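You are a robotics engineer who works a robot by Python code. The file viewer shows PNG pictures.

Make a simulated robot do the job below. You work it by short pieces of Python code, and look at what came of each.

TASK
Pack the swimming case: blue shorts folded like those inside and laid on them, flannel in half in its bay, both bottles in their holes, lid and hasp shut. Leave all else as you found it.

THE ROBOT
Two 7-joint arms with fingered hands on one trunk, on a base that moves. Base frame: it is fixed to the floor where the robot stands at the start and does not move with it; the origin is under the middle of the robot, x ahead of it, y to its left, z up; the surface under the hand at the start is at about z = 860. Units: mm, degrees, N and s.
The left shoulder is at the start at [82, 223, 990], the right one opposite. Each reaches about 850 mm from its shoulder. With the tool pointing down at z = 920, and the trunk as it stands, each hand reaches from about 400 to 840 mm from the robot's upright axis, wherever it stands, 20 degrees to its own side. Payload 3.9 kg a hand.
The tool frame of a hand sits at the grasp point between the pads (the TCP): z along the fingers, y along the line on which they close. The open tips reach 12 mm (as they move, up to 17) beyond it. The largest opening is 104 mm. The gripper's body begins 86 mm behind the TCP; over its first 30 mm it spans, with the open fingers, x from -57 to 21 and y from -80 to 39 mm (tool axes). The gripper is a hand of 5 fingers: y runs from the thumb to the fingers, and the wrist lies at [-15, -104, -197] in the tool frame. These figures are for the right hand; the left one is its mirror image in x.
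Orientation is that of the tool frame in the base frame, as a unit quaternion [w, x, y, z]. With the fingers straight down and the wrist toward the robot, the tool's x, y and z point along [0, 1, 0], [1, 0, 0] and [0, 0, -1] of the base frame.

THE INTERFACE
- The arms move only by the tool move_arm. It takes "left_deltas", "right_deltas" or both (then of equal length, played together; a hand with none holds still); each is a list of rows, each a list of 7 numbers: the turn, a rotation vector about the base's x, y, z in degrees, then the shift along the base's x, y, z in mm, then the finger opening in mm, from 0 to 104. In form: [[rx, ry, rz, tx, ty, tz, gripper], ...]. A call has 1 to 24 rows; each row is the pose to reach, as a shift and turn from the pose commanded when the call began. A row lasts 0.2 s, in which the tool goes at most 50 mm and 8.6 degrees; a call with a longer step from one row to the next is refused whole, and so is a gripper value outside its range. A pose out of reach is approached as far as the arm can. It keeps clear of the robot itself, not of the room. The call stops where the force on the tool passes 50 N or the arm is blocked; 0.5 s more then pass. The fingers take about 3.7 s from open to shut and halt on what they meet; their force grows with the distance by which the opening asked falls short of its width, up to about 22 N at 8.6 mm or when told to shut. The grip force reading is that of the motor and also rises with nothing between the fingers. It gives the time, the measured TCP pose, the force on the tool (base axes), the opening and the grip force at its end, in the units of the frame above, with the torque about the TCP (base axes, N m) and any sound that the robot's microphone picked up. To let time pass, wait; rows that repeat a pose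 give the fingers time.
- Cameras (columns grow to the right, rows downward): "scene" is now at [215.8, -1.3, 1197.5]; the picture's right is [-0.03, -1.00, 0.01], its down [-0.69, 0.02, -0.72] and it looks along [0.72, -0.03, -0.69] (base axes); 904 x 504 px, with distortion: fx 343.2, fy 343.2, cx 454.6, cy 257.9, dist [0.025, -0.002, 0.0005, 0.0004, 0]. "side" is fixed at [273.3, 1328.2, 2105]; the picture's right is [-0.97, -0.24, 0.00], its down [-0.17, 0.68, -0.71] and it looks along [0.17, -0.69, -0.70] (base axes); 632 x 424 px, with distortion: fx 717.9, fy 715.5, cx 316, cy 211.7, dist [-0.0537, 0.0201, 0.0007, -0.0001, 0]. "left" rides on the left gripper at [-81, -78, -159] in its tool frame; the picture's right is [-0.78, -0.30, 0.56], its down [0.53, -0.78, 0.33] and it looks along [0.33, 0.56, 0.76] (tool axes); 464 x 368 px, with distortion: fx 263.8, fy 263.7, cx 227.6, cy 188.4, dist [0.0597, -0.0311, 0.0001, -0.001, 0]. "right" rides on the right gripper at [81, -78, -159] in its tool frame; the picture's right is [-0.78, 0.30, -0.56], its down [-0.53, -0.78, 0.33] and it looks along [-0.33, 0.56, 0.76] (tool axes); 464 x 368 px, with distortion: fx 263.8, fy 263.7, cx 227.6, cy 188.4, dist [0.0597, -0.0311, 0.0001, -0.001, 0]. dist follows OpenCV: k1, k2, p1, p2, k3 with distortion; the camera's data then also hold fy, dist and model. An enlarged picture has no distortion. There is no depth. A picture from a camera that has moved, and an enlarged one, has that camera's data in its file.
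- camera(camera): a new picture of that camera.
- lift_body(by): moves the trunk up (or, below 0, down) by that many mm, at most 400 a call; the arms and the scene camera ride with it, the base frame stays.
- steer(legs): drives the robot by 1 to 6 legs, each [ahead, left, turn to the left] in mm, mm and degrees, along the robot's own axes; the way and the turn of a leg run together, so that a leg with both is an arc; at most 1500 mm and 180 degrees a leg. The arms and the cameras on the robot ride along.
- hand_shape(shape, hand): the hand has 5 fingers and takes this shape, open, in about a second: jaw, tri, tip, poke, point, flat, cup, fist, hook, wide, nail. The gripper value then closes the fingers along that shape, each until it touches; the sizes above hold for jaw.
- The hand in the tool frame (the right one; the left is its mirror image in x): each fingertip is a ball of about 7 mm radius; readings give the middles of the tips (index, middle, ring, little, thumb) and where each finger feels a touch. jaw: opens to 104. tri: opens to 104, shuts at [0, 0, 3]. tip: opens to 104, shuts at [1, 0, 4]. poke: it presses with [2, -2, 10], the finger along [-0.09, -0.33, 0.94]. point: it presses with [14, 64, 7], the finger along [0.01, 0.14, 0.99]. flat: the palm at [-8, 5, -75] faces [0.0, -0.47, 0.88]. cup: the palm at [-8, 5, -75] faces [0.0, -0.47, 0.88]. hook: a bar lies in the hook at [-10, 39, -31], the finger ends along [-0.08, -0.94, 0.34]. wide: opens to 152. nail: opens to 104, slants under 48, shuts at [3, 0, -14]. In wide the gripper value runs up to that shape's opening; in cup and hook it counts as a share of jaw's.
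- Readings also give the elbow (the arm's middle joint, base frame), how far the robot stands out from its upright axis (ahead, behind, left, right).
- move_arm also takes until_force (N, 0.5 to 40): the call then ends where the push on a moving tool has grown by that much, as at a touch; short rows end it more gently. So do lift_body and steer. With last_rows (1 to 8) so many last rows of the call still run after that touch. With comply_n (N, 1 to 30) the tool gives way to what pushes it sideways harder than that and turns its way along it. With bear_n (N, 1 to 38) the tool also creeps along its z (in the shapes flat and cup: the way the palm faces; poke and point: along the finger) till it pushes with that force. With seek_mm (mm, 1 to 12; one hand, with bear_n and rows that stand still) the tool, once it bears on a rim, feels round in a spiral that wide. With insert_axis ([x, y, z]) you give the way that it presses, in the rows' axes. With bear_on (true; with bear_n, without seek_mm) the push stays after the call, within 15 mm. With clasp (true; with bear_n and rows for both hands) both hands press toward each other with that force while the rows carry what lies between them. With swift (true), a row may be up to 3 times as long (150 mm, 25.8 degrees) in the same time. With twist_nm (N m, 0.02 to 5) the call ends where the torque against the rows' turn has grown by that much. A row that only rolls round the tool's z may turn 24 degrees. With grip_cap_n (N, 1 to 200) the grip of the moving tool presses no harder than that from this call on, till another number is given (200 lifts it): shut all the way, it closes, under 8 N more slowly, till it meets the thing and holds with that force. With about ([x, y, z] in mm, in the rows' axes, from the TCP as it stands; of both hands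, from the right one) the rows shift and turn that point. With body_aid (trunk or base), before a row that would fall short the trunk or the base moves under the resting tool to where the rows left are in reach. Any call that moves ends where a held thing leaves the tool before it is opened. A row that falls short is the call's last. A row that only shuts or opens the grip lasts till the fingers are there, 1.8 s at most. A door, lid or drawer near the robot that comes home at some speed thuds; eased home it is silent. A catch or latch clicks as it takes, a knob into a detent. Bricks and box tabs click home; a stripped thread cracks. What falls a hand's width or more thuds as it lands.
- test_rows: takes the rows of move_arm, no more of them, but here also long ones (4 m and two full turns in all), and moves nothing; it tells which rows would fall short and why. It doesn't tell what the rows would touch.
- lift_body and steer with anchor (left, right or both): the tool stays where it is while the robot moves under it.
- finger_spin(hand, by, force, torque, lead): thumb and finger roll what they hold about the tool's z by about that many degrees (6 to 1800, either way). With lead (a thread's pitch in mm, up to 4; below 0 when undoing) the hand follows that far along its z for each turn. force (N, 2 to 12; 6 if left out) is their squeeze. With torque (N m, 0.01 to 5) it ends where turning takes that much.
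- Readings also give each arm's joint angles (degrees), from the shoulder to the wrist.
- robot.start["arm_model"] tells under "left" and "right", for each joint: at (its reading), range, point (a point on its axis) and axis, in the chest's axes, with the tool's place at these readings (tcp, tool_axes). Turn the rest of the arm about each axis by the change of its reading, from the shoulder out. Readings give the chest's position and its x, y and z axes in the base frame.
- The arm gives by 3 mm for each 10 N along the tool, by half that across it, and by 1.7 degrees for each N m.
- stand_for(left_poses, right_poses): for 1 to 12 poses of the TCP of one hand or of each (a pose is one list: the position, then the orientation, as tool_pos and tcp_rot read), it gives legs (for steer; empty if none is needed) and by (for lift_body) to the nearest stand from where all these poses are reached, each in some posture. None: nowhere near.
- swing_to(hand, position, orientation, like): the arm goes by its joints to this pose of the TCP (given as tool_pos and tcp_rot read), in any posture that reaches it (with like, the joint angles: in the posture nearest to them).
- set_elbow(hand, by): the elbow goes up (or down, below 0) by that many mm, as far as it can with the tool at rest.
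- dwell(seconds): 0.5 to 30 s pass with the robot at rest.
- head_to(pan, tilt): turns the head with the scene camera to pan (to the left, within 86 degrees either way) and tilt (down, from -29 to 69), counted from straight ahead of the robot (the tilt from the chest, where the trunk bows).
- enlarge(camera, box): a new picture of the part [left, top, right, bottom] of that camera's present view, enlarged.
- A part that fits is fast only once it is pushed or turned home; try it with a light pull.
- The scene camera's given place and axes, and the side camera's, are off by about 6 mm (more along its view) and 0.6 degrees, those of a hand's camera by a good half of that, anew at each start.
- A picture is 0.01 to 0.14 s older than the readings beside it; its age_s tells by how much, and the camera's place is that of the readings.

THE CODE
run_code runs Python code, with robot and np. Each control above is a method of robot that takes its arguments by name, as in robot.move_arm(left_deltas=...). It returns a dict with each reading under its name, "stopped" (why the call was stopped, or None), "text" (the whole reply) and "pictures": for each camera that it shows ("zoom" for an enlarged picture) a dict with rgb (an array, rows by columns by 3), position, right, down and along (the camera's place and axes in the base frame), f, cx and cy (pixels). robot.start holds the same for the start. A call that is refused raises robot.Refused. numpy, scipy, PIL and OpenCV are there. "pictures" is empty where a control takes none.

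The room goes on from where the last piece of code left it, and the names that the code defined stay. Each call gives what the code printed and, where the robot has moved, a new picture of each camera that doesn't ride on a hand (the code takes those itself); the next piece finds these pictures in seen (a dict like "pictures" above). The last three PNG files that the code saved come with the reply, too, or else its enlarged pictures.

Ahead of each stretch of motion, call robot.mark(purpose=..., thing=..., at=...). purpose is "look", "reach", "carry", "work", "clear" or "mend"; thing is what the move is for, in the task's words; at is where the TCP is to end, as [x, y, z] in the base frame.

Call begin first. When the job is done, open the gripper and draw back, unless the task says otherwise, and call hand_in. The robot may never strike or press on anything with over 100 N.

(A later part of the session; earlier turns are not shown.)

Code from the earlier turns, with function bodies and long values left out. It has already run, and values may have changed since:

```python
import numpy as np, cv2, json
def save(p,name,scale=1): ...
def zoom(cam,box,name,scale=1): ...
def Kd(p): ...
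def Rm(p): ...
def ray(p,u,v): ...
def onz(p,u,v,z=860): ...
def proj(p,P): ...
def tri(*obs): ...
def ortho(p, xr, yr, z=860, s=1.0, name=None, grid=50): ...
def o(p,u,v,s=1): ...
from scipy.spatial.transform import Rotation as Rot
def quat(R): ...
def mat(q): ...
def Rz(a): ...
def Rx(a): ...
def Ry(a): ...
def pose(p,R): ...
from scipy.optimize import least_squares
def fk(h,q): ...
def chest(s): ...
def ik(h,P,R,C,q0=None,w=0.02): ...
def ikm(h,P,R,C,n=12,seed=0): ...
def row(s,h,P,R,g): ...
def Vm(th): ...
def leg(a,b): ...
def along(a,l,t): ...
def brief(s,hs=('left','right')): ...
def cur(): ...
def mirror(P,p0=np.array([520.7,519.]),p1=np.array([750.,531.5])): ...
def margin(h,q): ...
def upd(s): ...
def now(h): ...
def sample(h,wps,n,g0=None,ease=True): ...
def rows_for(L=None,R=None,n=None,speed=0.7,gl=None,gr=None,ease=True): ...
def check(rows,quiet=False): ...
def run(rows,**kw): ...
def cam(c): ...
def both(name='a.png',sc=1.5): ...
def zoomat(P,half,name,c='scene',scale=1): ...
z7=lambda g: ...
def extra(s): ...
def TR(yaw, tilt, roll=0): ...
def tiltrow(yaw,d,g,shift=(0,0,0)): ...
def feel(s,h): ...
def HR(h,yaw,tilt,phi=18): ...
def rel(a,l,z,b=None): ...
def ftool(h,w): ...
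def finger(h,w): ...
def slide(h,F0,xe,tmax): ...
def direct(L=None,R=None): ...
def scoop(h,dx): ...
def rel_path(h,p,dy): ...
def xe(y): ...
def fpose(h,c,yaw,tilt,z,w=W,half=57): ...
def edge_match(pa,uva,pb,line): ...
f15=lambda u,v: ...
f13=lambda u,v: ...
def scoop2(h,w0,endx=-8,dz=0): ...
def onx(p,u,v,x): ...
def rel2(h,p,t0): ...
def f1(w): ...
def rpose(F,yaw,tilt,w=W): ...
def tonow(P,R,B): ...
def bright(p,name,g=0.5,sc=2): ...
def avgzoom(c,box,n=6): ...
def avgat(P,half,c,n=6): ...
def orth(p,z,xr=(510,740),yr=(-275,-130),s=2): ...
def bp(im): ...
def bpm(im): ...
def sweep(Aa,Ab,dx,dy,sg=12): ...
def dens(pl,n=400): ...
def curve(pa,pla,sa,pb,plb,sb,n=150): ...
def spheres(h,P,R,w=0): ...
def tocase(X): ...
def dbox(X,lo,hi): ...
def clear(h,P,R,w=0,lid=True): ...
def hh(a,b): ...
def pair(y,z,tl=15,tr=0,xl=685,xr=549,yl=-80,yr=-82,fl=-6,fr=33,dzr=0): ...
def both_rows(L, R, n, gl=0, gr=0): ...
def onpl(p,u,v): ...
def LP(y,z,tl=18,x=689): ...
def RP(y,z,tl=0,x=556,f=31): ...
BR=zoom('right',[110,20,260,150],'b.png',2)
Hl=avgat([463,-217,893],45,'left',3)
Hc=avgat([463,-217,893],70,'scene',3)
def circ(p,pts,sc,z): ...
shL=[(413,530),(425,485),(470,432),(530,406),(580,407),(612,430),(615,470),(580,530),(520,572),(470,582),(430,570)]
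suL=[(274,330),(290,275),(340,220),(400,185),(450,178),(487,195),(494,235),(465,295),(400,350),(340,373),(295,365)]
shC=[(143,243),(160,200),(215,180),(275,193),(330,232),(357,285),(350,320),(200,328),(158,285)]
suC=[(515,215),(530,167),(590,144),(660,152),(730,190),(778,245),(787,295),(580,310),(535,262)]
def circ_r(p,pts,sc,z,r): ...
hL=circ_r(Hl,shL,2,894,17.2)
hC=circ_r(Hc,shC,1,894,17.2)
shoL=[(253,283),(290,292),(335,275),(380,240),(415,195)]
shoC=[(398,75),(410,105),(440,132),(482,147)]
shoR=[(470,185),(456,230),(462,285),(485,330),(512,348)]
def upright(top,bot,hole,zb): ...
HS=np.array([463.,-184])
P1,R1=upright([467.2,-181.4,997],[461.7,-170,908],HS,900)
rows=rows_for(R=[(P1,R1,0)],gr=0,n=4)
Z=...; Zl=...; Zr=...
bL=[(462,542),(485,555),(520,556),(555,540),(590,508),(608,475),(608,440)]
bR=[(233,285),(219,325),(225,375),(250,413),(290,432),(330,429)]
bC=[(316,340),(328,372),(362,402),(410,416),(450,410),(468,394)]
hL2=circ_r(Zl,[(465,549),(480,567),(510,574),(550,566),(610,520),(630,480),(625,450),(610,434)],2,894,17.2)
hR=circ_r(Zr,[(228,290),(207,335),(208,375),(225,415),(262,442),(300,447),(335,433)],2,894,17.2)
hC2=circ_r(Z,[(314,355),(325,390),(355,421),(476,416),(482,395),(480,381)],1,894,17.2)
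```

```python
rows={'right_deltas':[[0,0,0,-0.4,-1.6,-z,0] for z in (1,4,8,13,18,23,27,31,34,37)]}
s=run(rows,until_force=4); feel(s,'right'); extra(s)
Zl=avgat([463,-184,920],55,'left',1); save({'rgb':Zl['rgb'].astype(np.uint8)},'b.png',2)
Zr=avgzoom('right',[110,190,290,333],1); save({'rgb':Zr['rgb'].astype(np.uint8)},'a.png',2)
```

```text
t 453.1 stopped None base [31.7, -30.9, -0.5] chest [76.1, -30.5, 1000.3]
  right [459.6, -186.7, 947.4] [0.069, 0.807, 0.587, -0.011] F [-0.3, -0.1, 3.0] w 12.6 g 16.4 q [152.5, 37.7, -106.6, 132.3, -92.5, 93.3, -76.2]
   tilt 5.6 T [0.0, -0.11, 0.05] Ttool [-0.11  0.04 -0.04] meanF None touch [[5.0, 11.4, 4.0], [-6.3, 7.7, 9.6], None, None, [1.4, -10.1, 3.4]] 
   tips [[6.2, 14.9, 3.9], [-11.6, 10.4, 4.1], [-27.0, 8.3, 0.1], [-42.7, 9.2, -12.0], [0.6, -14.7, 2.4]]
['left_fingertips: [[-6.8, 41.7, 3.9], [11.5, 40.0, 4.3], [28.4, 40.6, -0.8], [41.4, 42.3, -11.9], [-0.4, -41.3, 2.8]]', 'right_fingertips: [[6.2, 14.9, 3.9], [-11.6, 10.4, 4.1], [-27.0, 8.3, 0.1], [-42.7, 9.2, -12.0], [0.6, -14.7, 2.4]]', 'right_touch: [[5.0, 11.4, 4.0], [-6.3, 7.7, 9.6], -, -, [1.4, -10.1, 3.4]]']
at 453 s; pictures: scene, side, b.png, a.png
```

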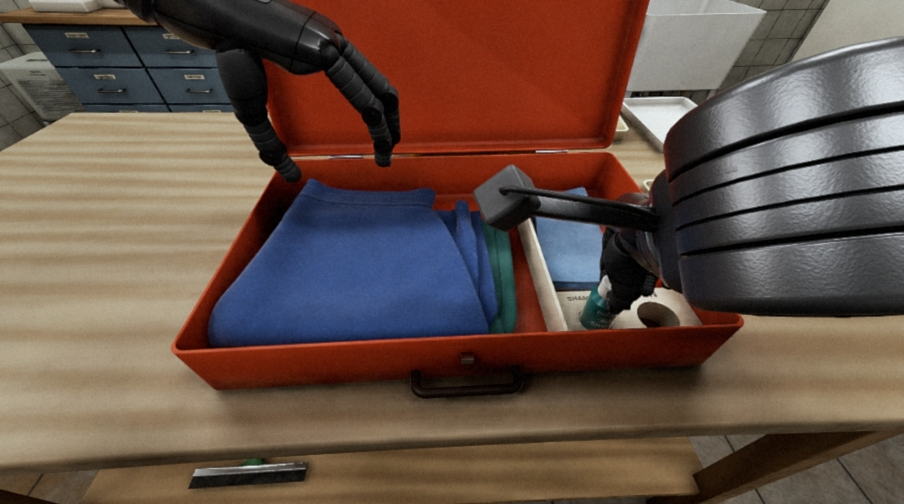

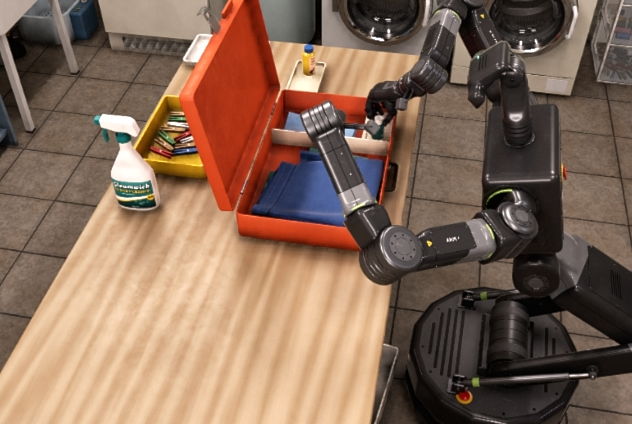

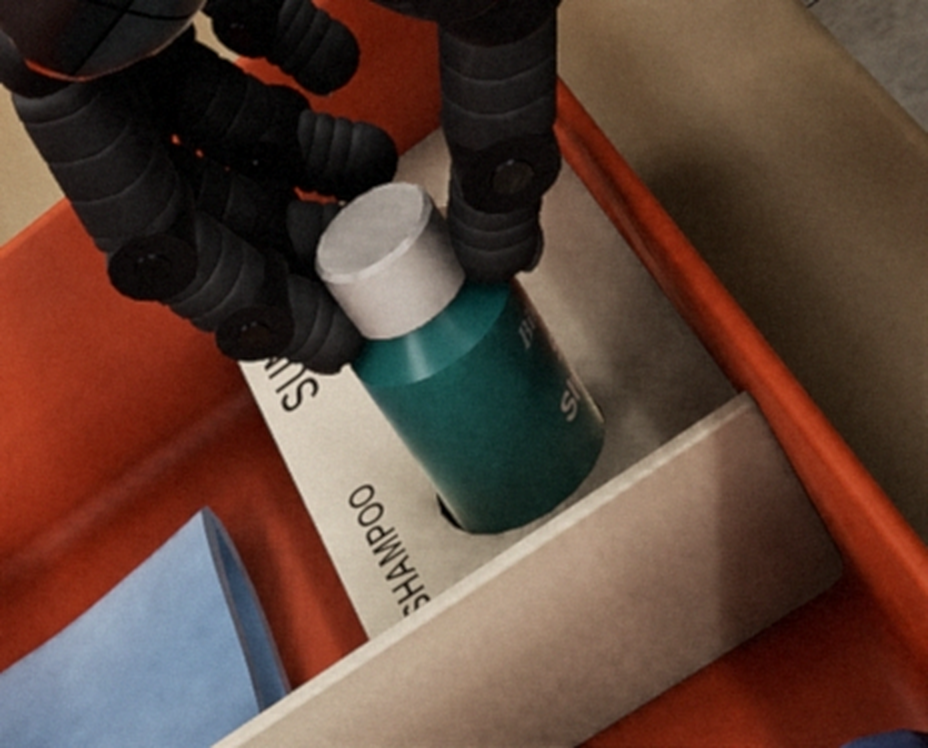

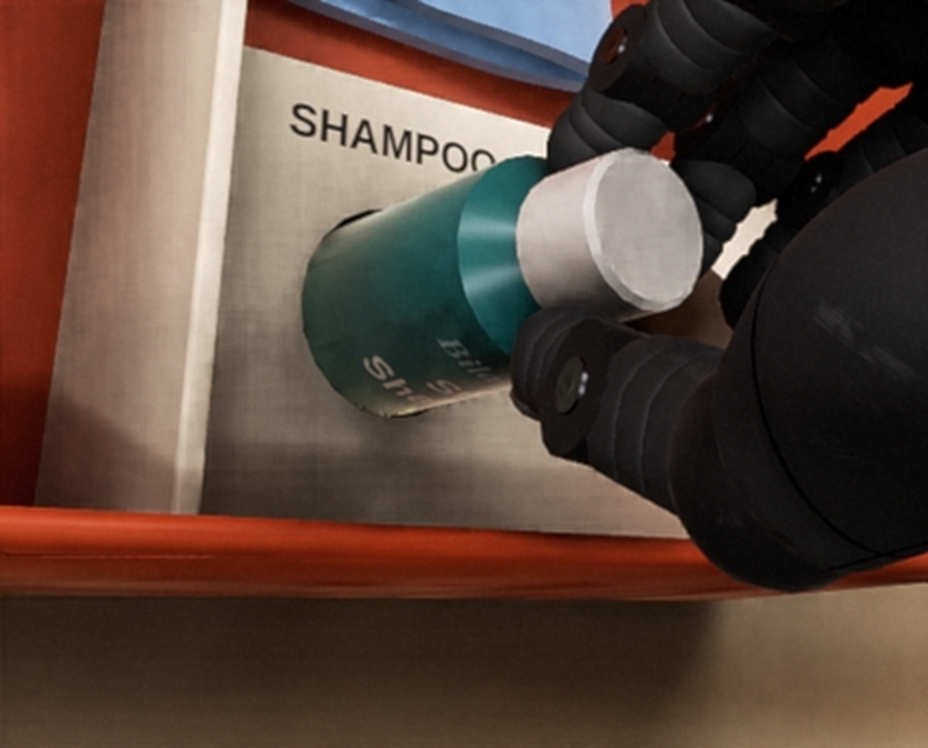

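```python
p0,R0=now('right')
robot.mark(purpose='clear',thing='shampoo bottle',at=[float(p0[0]),float(p0[1]),985])
s=run(direct(R=[(p0+[0,0,1],R0,18),(p0+[0.5,0,2],R0,24),(p0+[1,0,5],R0,29),(p0+[1,0,13],R0,33),(p0+[2,-1,26],R0,37)]))
Ru=TR(-34,0)
R=[([490,-215,1003],TR(-20,3,-4),42),([610,-360,1020],TR(-28,0),48),([716,-483,1005],Ru,52),([726,-492,986],Ru,52)]
rows=rows_for(R=R,n=12)
robot.mark(purpose='reach',thing='sun block bottle',at=[726,-492,947])
if check(rows):
    s=run(rows)
    Zr=avgzoom('right',[130,205,270,316],3); save({'rgb':Zr['rgb'].astype(np.uint8)},'a.png',2)
    Zs=zoomat([724,-490,925],30,'c.png',c='side',scale=1.5)
    Z=zoomat([465,-210,915],90,'b.png')
```

```text
t 454.6 stopped None base [31.7, -30.9, -0.5] chest [76.2, -30.6, 1000.2]
  right [461.5, -188.4, 971.8] [0.068, 0.807, 0.587, -0.013] F [-0.5, -0.5, -0.3] w 35.1 g 0.1 q [155.1, 38.2, -105.5, 129.4, -89.5, 94.0, -80.1]
TEST: every row is in reach
right fingertips at the last pose, as now bent (base frame): [[751.0, -501.0, 982.0], [740.0, -516.0, 982.0], [732.0, -528.0, 986.0], [726.0, -542.0, 998.0], [704.0, -477.0, 983.0]]
t 458.5 stopped None base [31.7, -30.9, -0.5] chest [77.6, -31.4, 999.2]
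  right [726.7, -491.2, 985.9] [0.001, 0.882, 0.471, 0.0] F [-0.4, -0.2, 0.2] w 50.7 g 0.1 q [135.5, 42.3, -113.0, 52.2, -95.8, 74.1, -138.4]
at 458 s; pictures: scene, side, a.png, c.png, b.png
```

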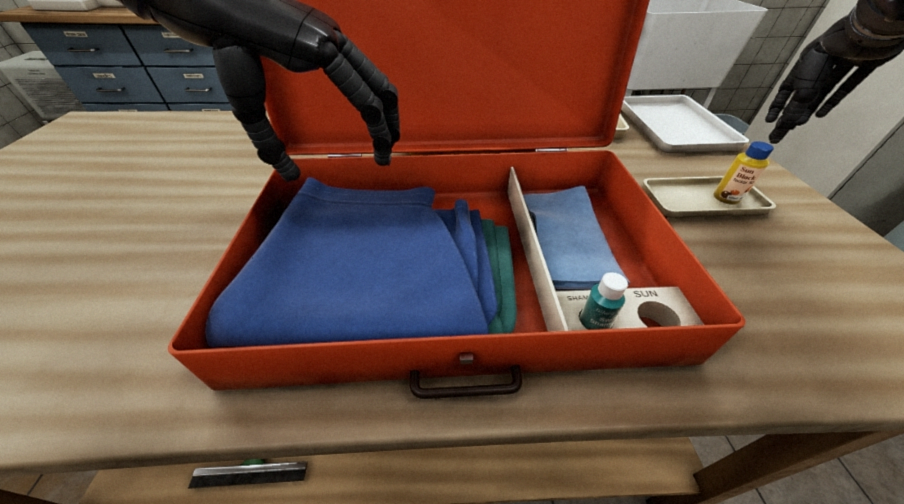

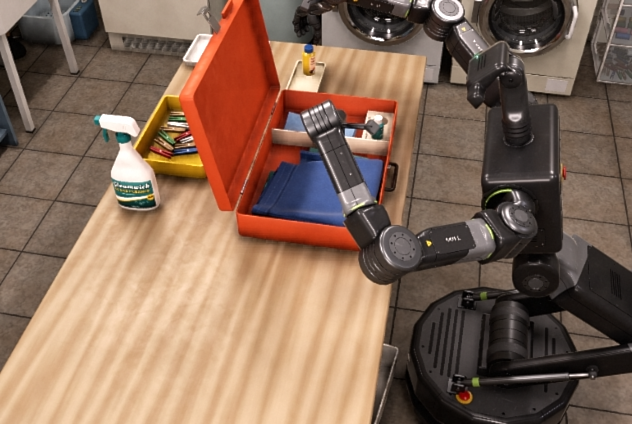

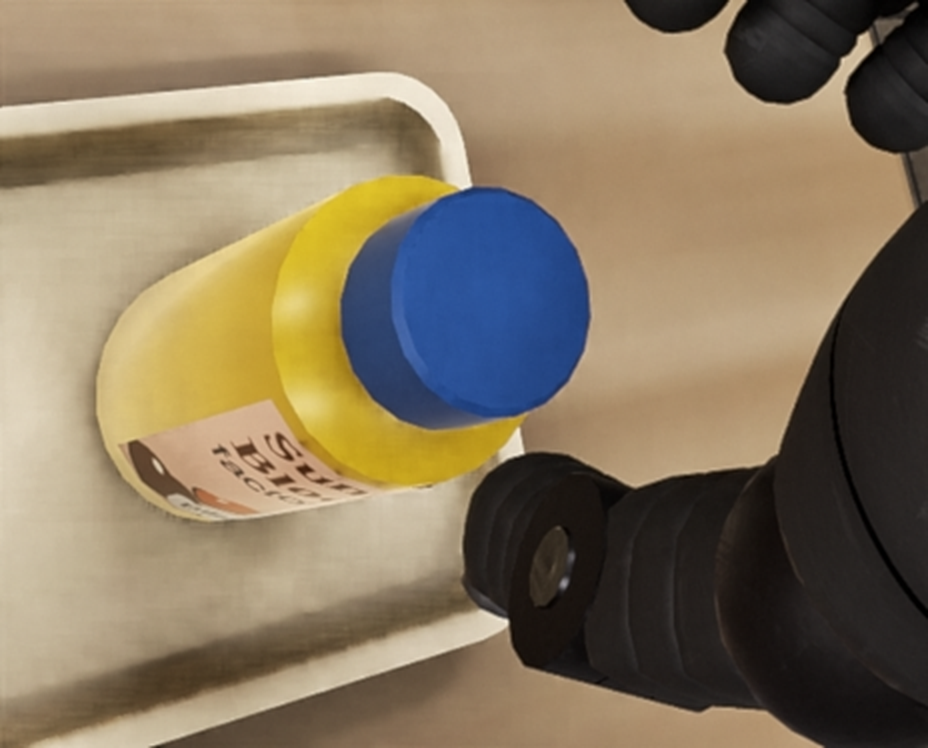

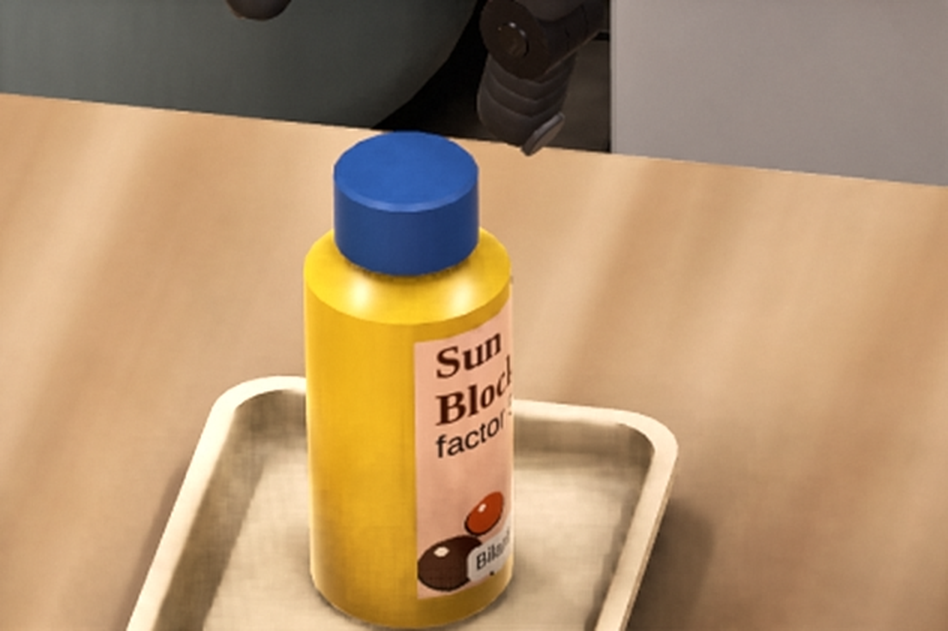

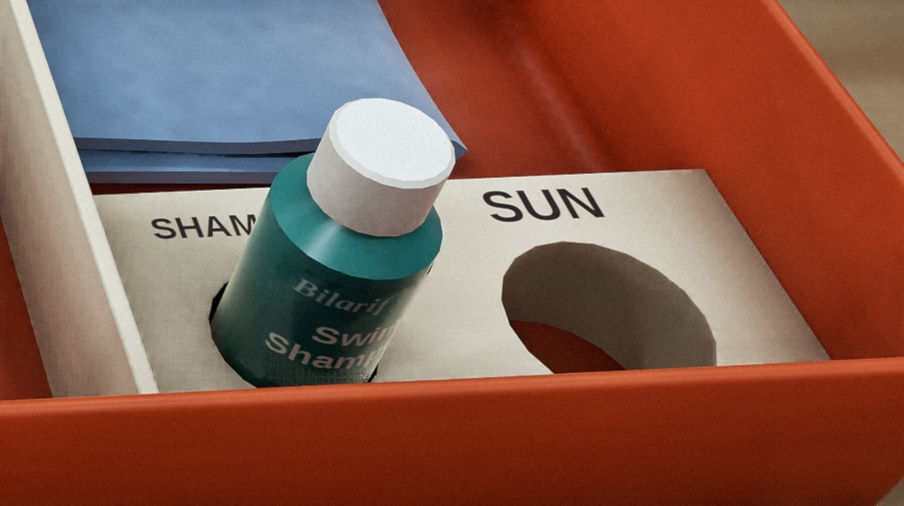

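```python
cap=[(403,290),(425,220),(480,193),(540,208),(585,275),(583,355),(540,402),(480,403),(425,365)]
for z in (952,954,956): print(z,circ(Zr,cap,2,z))
base=[(150,283),(110,335),(97,400),(115,468),(160,510),(205,521)]
print('base',circ(Zr,base,2,864)); print(tri(o(Zr,495,299,2),o(BR,475,86,2)))
c=circ(Zr,cap,2,953.5)[0]
G=np.array([c[0],c[1],947.5])+Ru@np.array([2.5,0,0]); print(G)
R=[(G+[0,0,dz],Ru,w) for dz,w in ((28,50),(17,48),(8,44),(2,40),(0,36),(0,0))]
robot.mark(purpose='reach',thing='sun block bottle',at=[float(v) for v in G])
s=run(direct(R=R),grip_cap_n=16); feel(s,'right')
Zr=avgzoom('right',[130,190,290,317],1); save({'rgb':Zr['rgb'].astype(np.uint8)},'a.png',2)
Zs=zoomat([724,-490,920],30,'c.png',c='side',scale=1.5)
```

```text
952 (array([ 724.3, -494.2]), np.float64(26.6), 0.21)
954 (array([ 724.2, -493. ]), np.float64(26.3), 0.21)
956 (array([ 724. , -491.8]), np.float64(26.0), 0.21)
base (array([ 724.1, -492.7]), np.float64(40.9), 0.19)
(array([ 724.8, -492.8,  952.1]), [0.7, 0.7])
[ 725.59798226 -491.22740607  947.5       ]
t 461.5 stopped None base [31.7, -30.9, -0.5] chest [77.3, -31.4, 999.2]
  right [724.8, -491.3, 948.3] [0.001, 0.884, 0.467, 0.0] F [-0.8, -0.7, 1.8] w 20.7 g 8.6 q [133.2, 45.2, -113.9, 57.9, -98.0, 71.3, -133.6]
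   tilt 0.1 T [-0.02, -0.08, 0.02] Ttool [-0.08  0.03 -0.02] meanF None touch [[6.5, 10.9, 4.4], [-6.7, 10.7, 9.7], None, None, [-0.2, -15.1, 3.4]] 
   tips [[6.1, 16.7, 3.6], [-11.5, 13.4, 4.4], [-27.8, 10.0, 0.1], [-41.9, 12.7, -12.1], [-0.2, -21.3, 2.4]]
at 462 s; pictures: scene, side, a.png, c.png
```

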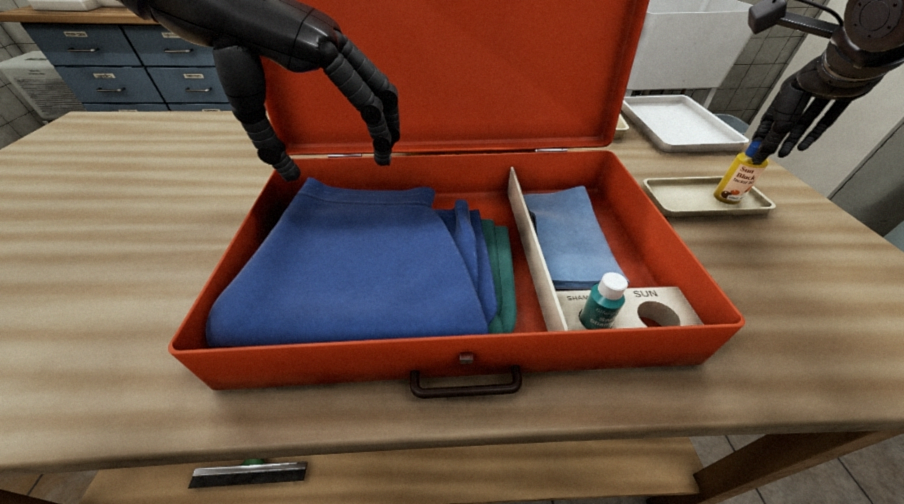

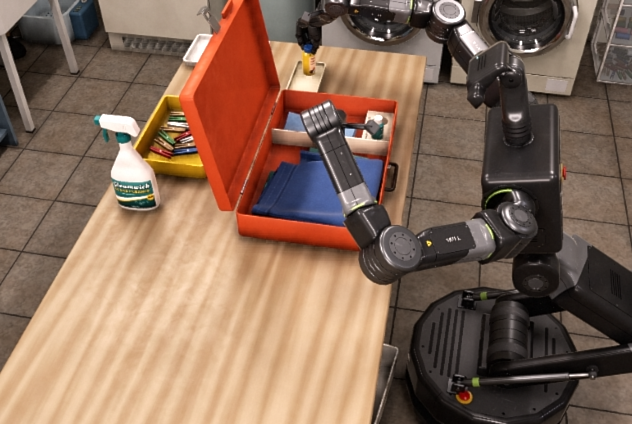

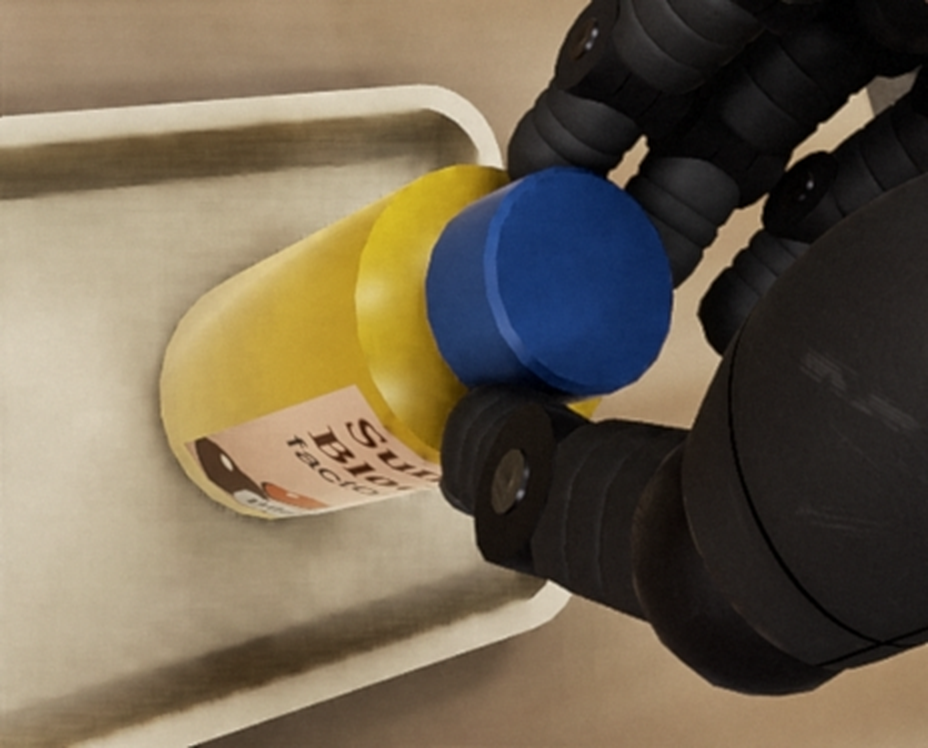

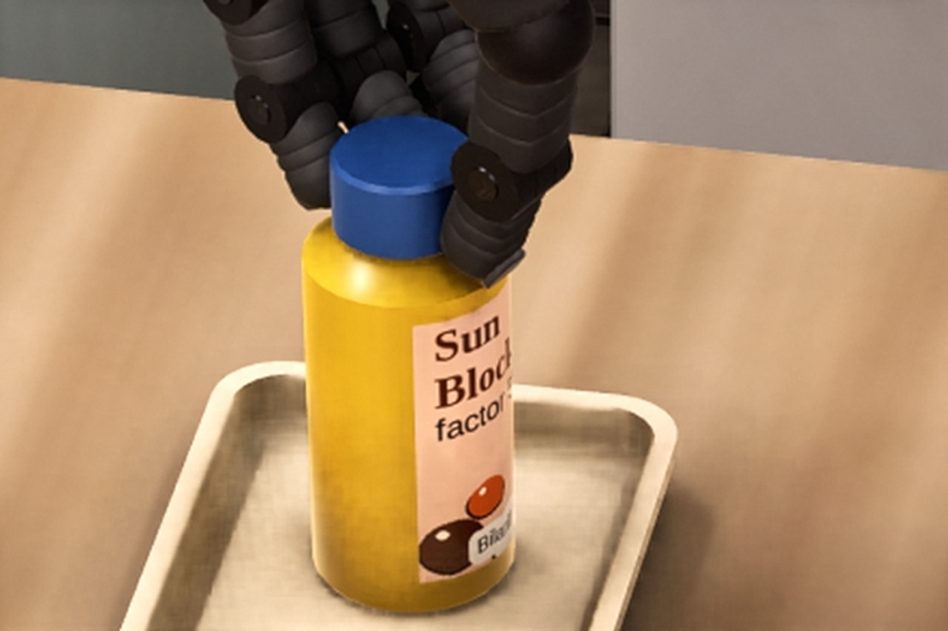

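```python
p0,R0=now('right'); Rh=TR(-22,0); offU=np.array([-2.0,-2.0,0])
HU=np.array([466.2,-252.]); H2=np.array([*HU,0])-Rh@offU
R=[(p0+[0,0,28],R0,0),(p0+[-15,12,78],R0,0),([590,-365,1045],TR(-28,0),0),(H2+[10,-8,1030],Rh,0),(H2+[0,0,989],Rh,0)]
rows=rows_for(R=R,gr=0,n=17)
robot.mark(purpose='carry',thing='sun block bottle',at=[float(H2[0]),float(H2[1]),950])
if check(rows):
    s=run(rows); feel(s,'right')
    Zr=avgzoom('right',[110,190,290,333],2); save({'rgb':Zr['rgb'].astype(np.uint8)},'a.png',2)
    Zl=avgat([466,-252,930],55,'left',2); save({'rgb':Zl['rgb'].astype(np.uint8)},'b.png',2)
    Z=avgat([466,-252,930],90,'scene',2); save({'rgb':Z['rgb'].astype(np.uint8)},'c.png',1)
```

```text
TEST: every row is in reach
right fingertips at the last pose, as now bent (base frame): [[487.0, -252.0, 984.0], [477.0, -266.0, 984.0], [468.0, -281.0, 988.0], [466.0, -295.0, 1000.0], [450.0, -243.0, 985.0]]
t 465.4 stopped None base [31.7, -30.9, -0.5] chest [76.1, -31.2, 1001.1]
  right [468.8, -250.8, 988.6] [0.0, 0.829, 0.56, -0.001] F [-0.2, -0.1, -1.1] w 15.5 g 15.8 q [152.3, 53.1, -101.7, 126.4, -88.6, 96.6, -90.4]
   tilt -0.1 T [0.01, -0.05, 0.02] Ttool [-0.04  0.03 -0.02] meanF None touch [[6.2, 12.4, 3.9], [-7.4, 8.5, 5.1], None, None, [1.1, -14.3, 3.4]] 
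   tips [[6.8, 17.5, 3.7], [-11.2, 11.9, 3.4], [-27.0, 7.0, -1.0], [-42.2, 9.9, -12.2], [0.9, -18.7, 2.5]]
at 465 s; pictures: scene, side, a.png, b.png, c.png
```

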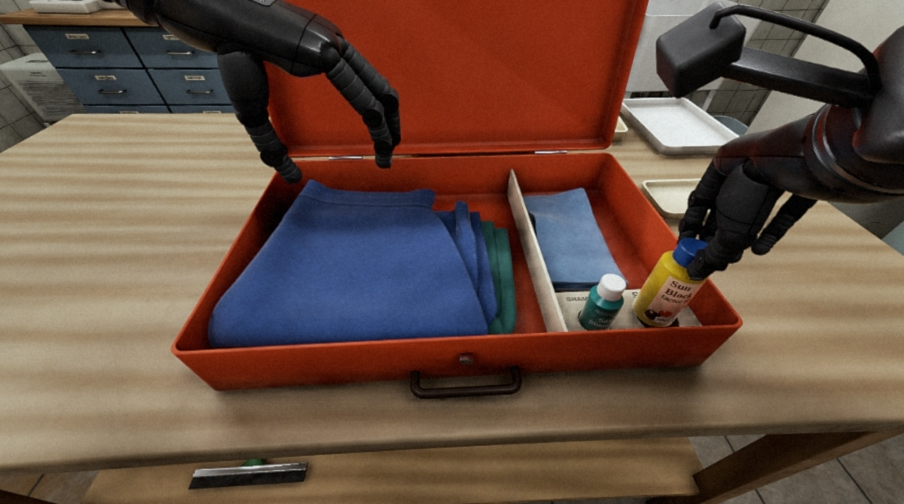

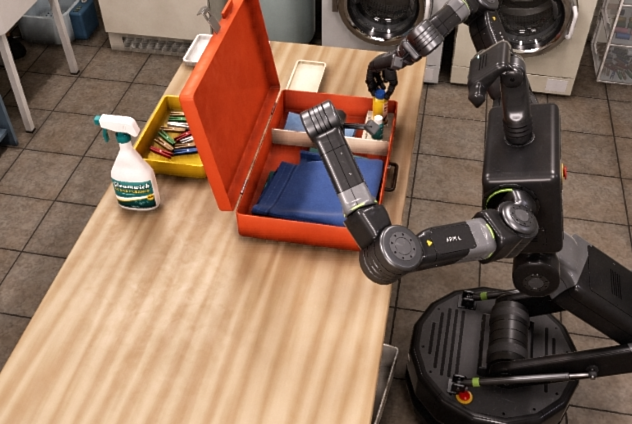

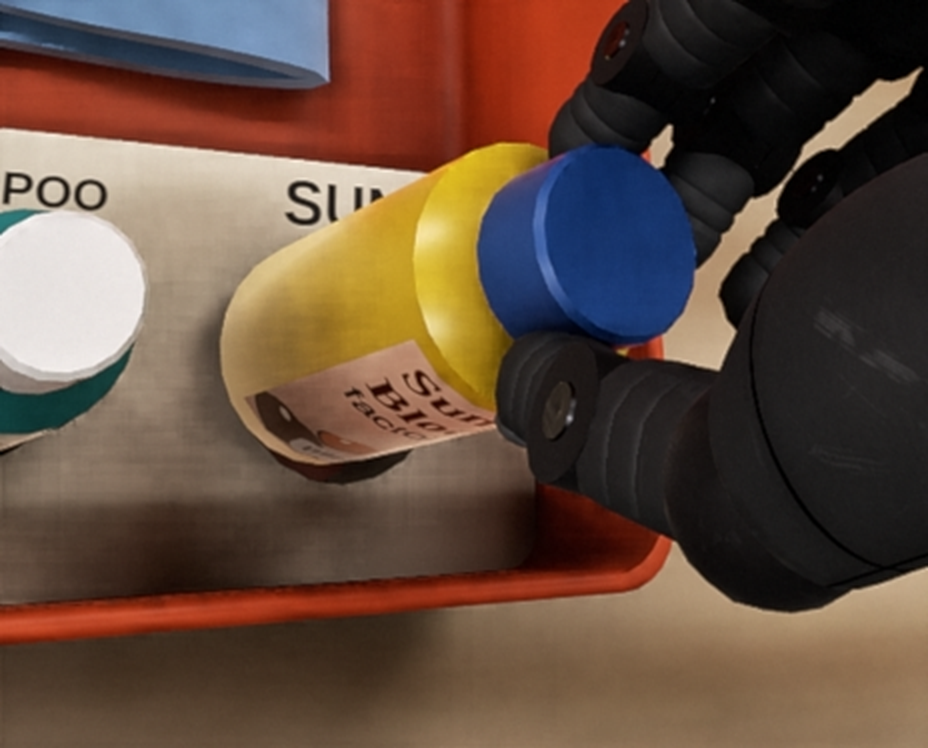

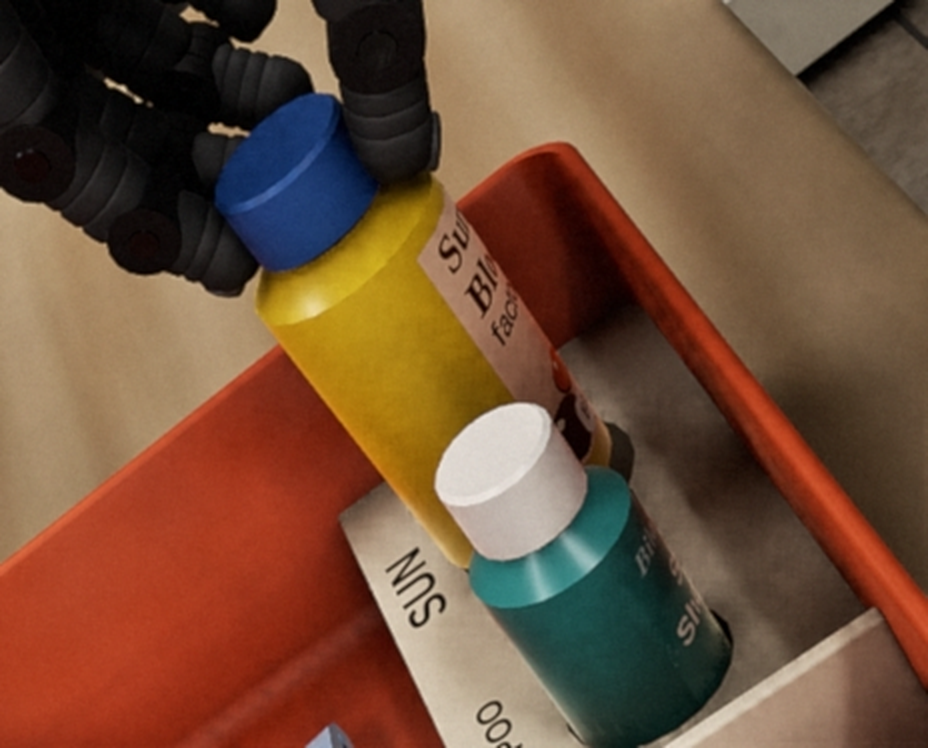

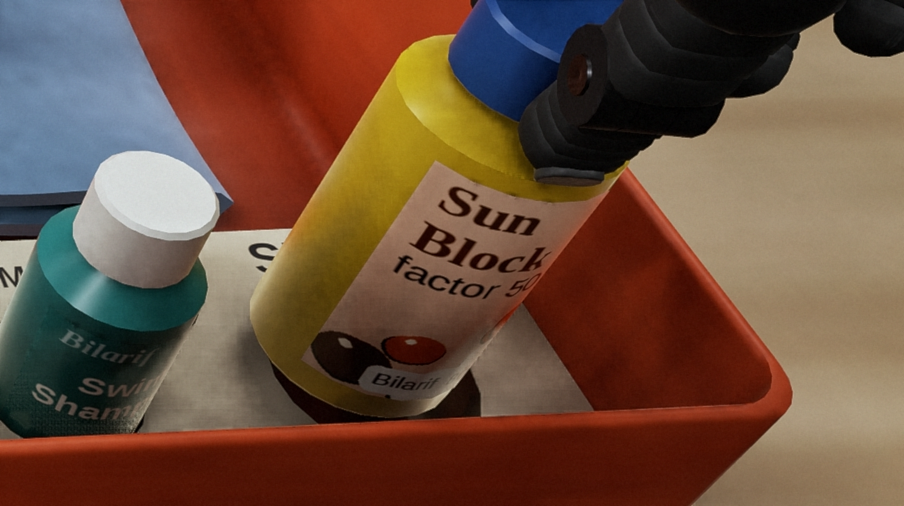

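```python
bR=[(245,275),(222,325),(222,375),(245,425),(285,457),(325,464)]; bC=[(252,295),(252,330),(280,372),(330,403),(390,418),(425,412)]
hR=circ_r(Zr,[(272,453),(305,476),(340,484),(380,474),(410,450)],2,894,21.1)
hC2=circ_r(Z,[(270,362),(290,396),(318,423),(480,415),(480,395),(470,370)],1,894,21.1); hC=circ_r(Hc,suC,1,894,21.1); hL=circ_r(Hl,suL,2,894,21.1)
print(hR.round(1),hC2.round(1),hC.round(1),hL.round(1))
hR2=np.array([463.2,-189.1])+(hL-[464.3,-185.8]); print('hR from shampoo hole',hR2.round(1))
for z in (901,903,905,907):
    print(z,'C',(circ_r(Z,bC,1,z,19.6)-hC2).round(1),'R',(circ_r(Zr,bR,2,z,19.6)-hR).round(1),circ(Z,bC,1,z)[1],circ(Zr,bR,2,z)[1],'L',(circ_r(Zl,[(450,560),(470,569),(608,465),(610,435)],2,z,19.6)-hL).round(1))
print('cap top',[ (z,(onz(*o(Zl,278,150,2),z)[:2]-hL).round(1),(onz(*o(Zr,620,241,2),z)[:2]-hR).round(1)) for z in (992,994,996)])
shoL=[(258,305),(285,324),(335,305),(395,255),(440,200)]; shoC=[(398,75),(410,112),(460,157),(520,178),(600,180)]; shoR=[(440,175),(416,235),(420,310),(450,370),(492,408)]
for z in (968,971,974): print('shoulder',z,(circ_r(Zl,shoL,2,z,20)-hL).round(1),(circ_r(Z,shoC,1,z,20)-hC2).round(1),(circ_r(Zr,shoR,2,z,20)-hR).round(1))
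```

```text
[ 465.7 -256.3] [ 464.6 -248.5] [ 464.1 -248.7] [ 467.4 -253.5]
hR from shampoo hole [ 466.3 -256.8]
901 C [2.9 6.3] R [1.5 7.8] 40.2 41.7 L [1.8 4.5]
903 C [1.5 7.6] R [1.3 8.4] 39.9 41.3 L [1.6 7.1]
905 C [0.1 8.9] R [1.1 9.1] 39.6 41.0 L [1.3 9.7]
907 C [-1.2 10.2] R [0.9 9.8] 39.3 40.6 L [ 1.1 12.2]
cap top [(992, array([ 4. , -0.2]), array([4.9, 2.7])), (994, array([3.6, 4. ]), array([4.3, 4.1])), (996, array([3.2, 8.2]), array([3.8, 5.5]))]
shoulder 968 [ 3.3 -3.9] [6.1 1.6] [4.4 2.8]
shoulder 971 [2.8 1.5] [3.4 4.1] [3.8 4.2]
shoulder 974 [2.2 6.8] [0.7 6.7] [3.2 5.6]
at 465 s; pictures: none, as the robot has not moved
```

```python
P1,R1=upright([HU[0]+3.9,HU[1]+4.1,994],[HU[0]+1.1,HU[1]+8.7,904.3],HU+[0,-0.5],898.5); print(P1)
rows=rows_for(R=[(P1,R1,0)],gr=0,n=3)
s=run(rows)
Zr=avgzoom('right',[110,190,290,333],2); save({'rgb':Zr['rgb'].astype(np.uint8)},'a.png',2)
Z=avgat([466,-252,930],90,'scene',2); save({'rgb':Z['rgb'].astype(np.uint8)},'c.png',1)
```

```text
[ 465.0665757  -255.67366007  983.07915364]
t 466.5 stopped None base [31.7, -30.9, -0.5] chest [75.9, -31.1, 1001.1]
  right [465.4, -255.8, 983.1] [0.028, 0.828, 0.56, 0.0] F [-0.5, -0.1, -0.8] w 15.5 g 15.1 q [152.6, 53.3, -102.3, 129.3, -91.2, 97.6, -89.1]
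at 466 s; pictures: scene, side, a.png, c.png
```

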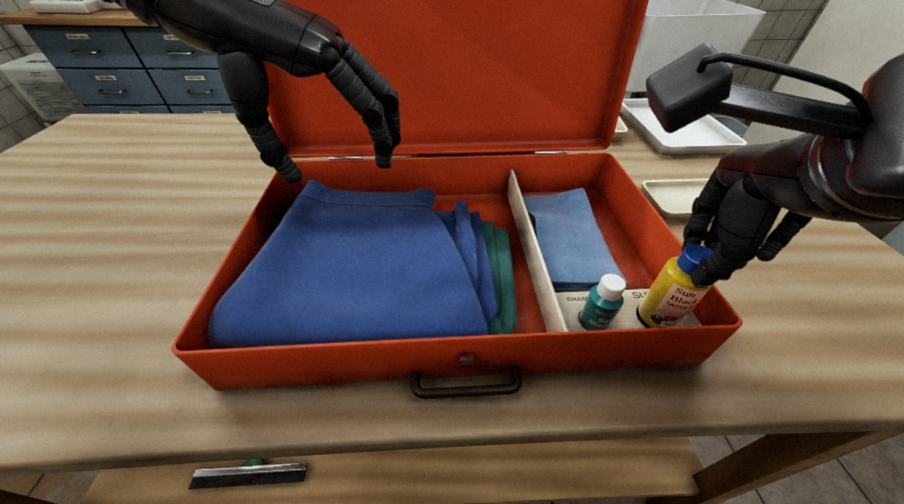

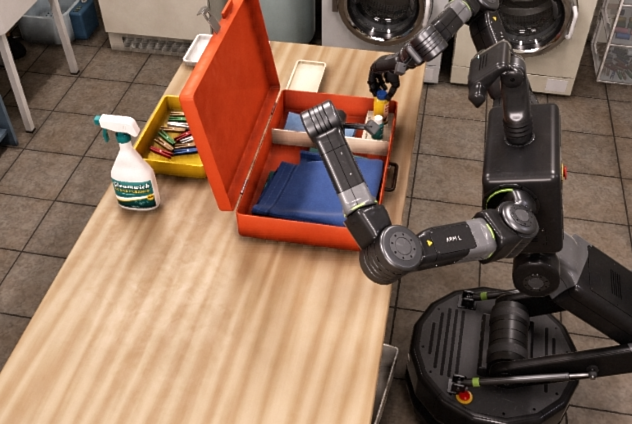

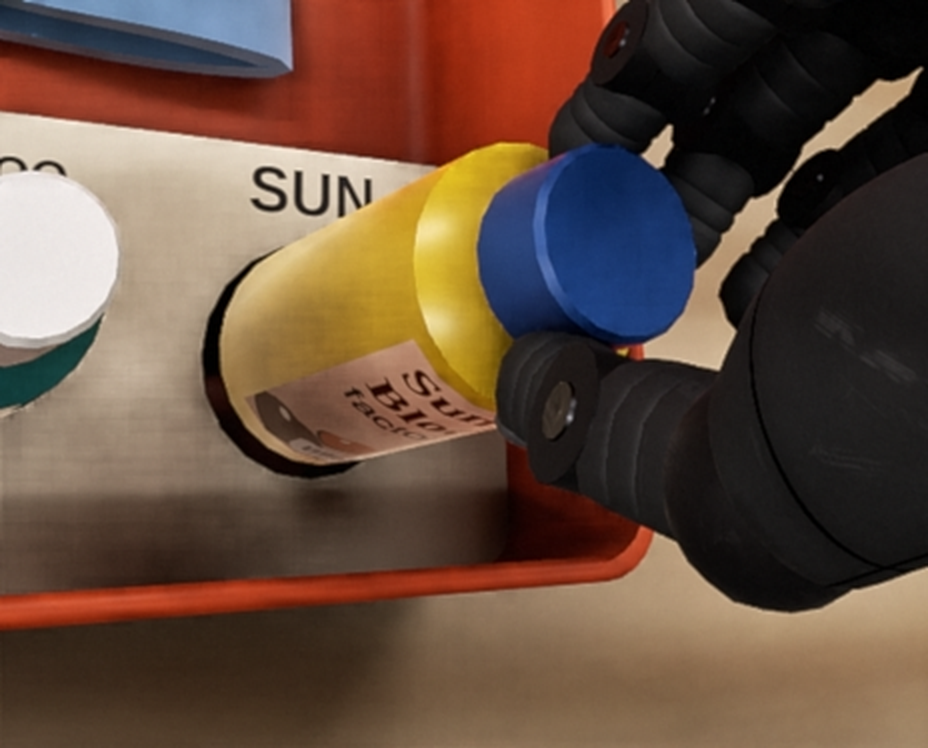

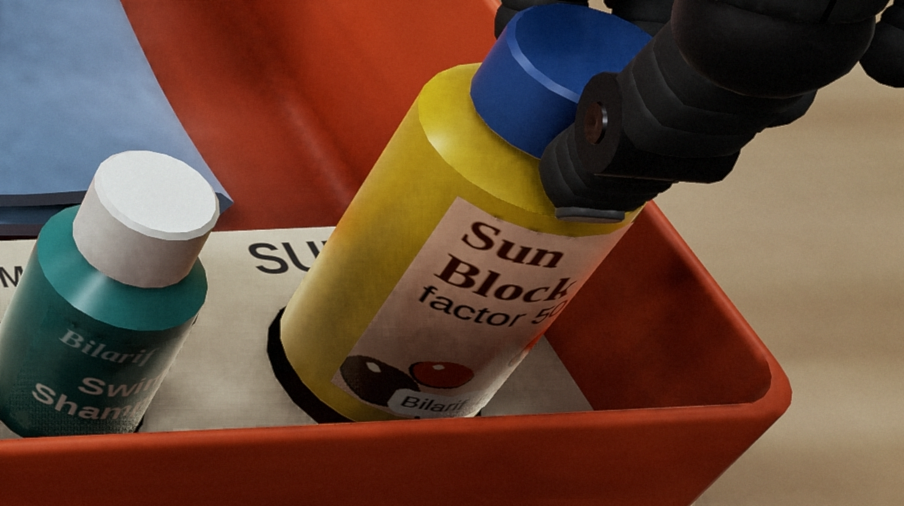

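```python
bR=[(245,275),(222,325),(222,375),(245,425),(285,457),(325,464)]; bC=[(283,315),(282,345),(300,380),(330,407),(355,420)]
hR=circ_r(Zr,[(250,262),(218,297),(202,350),(208,400),(240,450),(290,476),(330,476),(358,463)],2,894,21.1)
hC2=circ_r(Z,[(284,307),(269,330),(268,358),(290,396),(318,423),(481,413)],1,894,21.1)
for z in (897,898.5,900):
    print(z,'C',(circ_r(Z,bC,1,z,19.8)-hC2).round(1),'R',(circ_r(Zr,bR,2,z,19.9)-hR).round(1))
d=0.5*((circ_r(Z,bC,1,898.5,19.8)-hC2)+(circ_r(Zr,bR,2,898.5,19.9)-hR)); print(d)
if np.linalg.norm(d)<2.5:
    rows={'right_deltas':[[0,0,0,float(-d[0]),float(-d[1]),-z,0] for z in (1,4,8,13,18,23,27,31,33.5,35.5)]}
    s=run(rows,until_force=4); feel(s,'right')
    Zr=avgzoom('right',[110,190,290,333],1); save({'rgb':Zr['rgb'].astype(np.uint8)},'a.png',2)
```

```text
897 C [ 1.4 -0.9] R [ 1.  -0.7]
898.5 C [0.3 0.1] R [ 0.8 -0.1]
900 C [-0.8  1.1] R [0.5 0.4]
[ 0.52965662 -0.02383174]
t 469.3 stopped stopped in row 10 (right hand): the force on the tool changed by as much as was asked; the commanded pose now lies on the row's line, as far along as the tool got base [31.7, -30.9, -0.5] chest [76.1, -31.0, 1000.3]
  right [465.2, -255.5, 950.7] [0.028, 0.828, 0.56, 0.0] F [-0.2, -0.3, 0.9] w 15.2 g 16.2 q [150.6, 54.1, -105.5, 133.0, -95.0, 95.0, -85.6]
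   tilt 2.7 T [0.03, -0.05, 0.03] Ttool [-0.04  0.05 -0.03] meanF None touch [[8.0, 13.0, 4.1], [-6.9, 8.0, 5.4], None, None, [1.3, -13.2, 3.0]] 
   tips [[7.1, 17.4, 4.9], [-11.2, 11.9, 3.4], [-27.0, 7.0, -1.0], [-42.2, 9.9, -12.2], [0.9, -18.7, 2.5]]
at 469 s; pictures: scene, side, a.png
```

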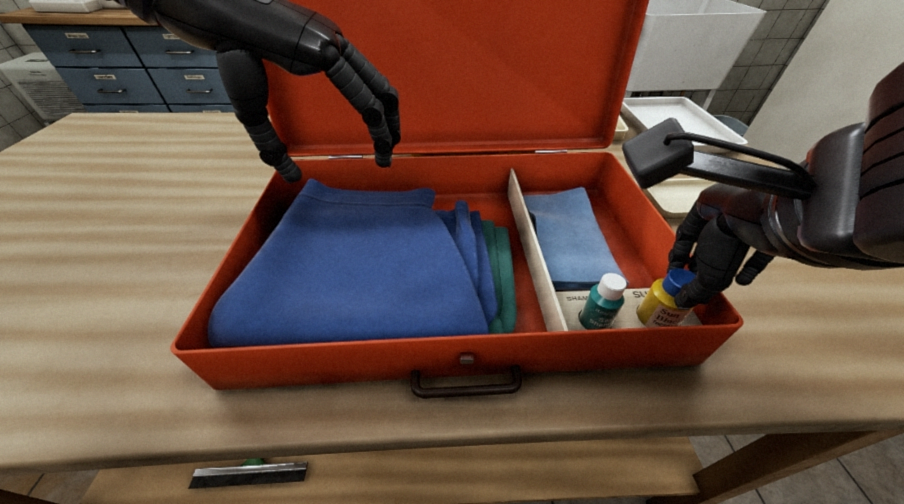

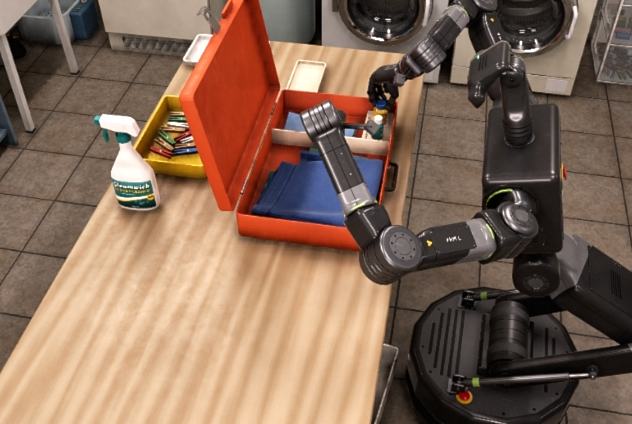

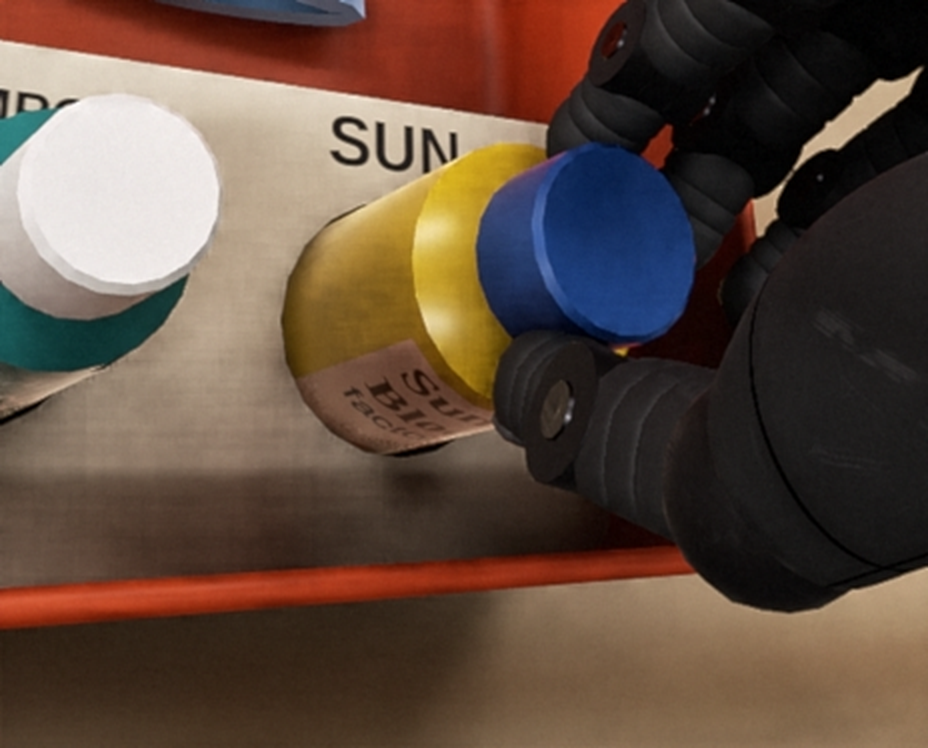

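```python
p0,R0=now('right')
robot.mark(purpose='clear',thing='sun block bottle',at=[float(p0[0]),float(p0[1]),990])
s=run(direct(R=[(p0+[0,0,1],R0,22),(p0+[0.5,0,2],R0,28),(p0+[1,0,5],R0,33),(p0+[1,0,13],R0,37),(p0+[2,-1,27],R0,41),(p0+[4,-4,42],R0,45)]))
Zb=zoomat([465,-220,915],100,'a.png')
robot.mark(purpose='look',thing='lid',at=[float(v) for v in now('right')[0]])
s=upd(robot.head_to(pan=0,tilt=8))
Zs=zoomat([840,-80,1250],55,'c.png',c='side',scale=2)
Z=zoomat([840,-80,1240],130,'b.png')
```

```text
t 471.8 stopped None base [31.7, -30.9, -0.5] chest [76.2, -31.2, 1000.4]
  right [468.7, -260.5, 991.7] [0.028, 0.828, 0.56, 0.0] F [-0.5, -0.7, 0.0] w 45.5 g 0.0 q [153.4, 53.7, -102.2, 127.6, -90.7, 98.0, -91.2]
at 473 s; pictures: scene, side, a.png, c.png, b.png
```

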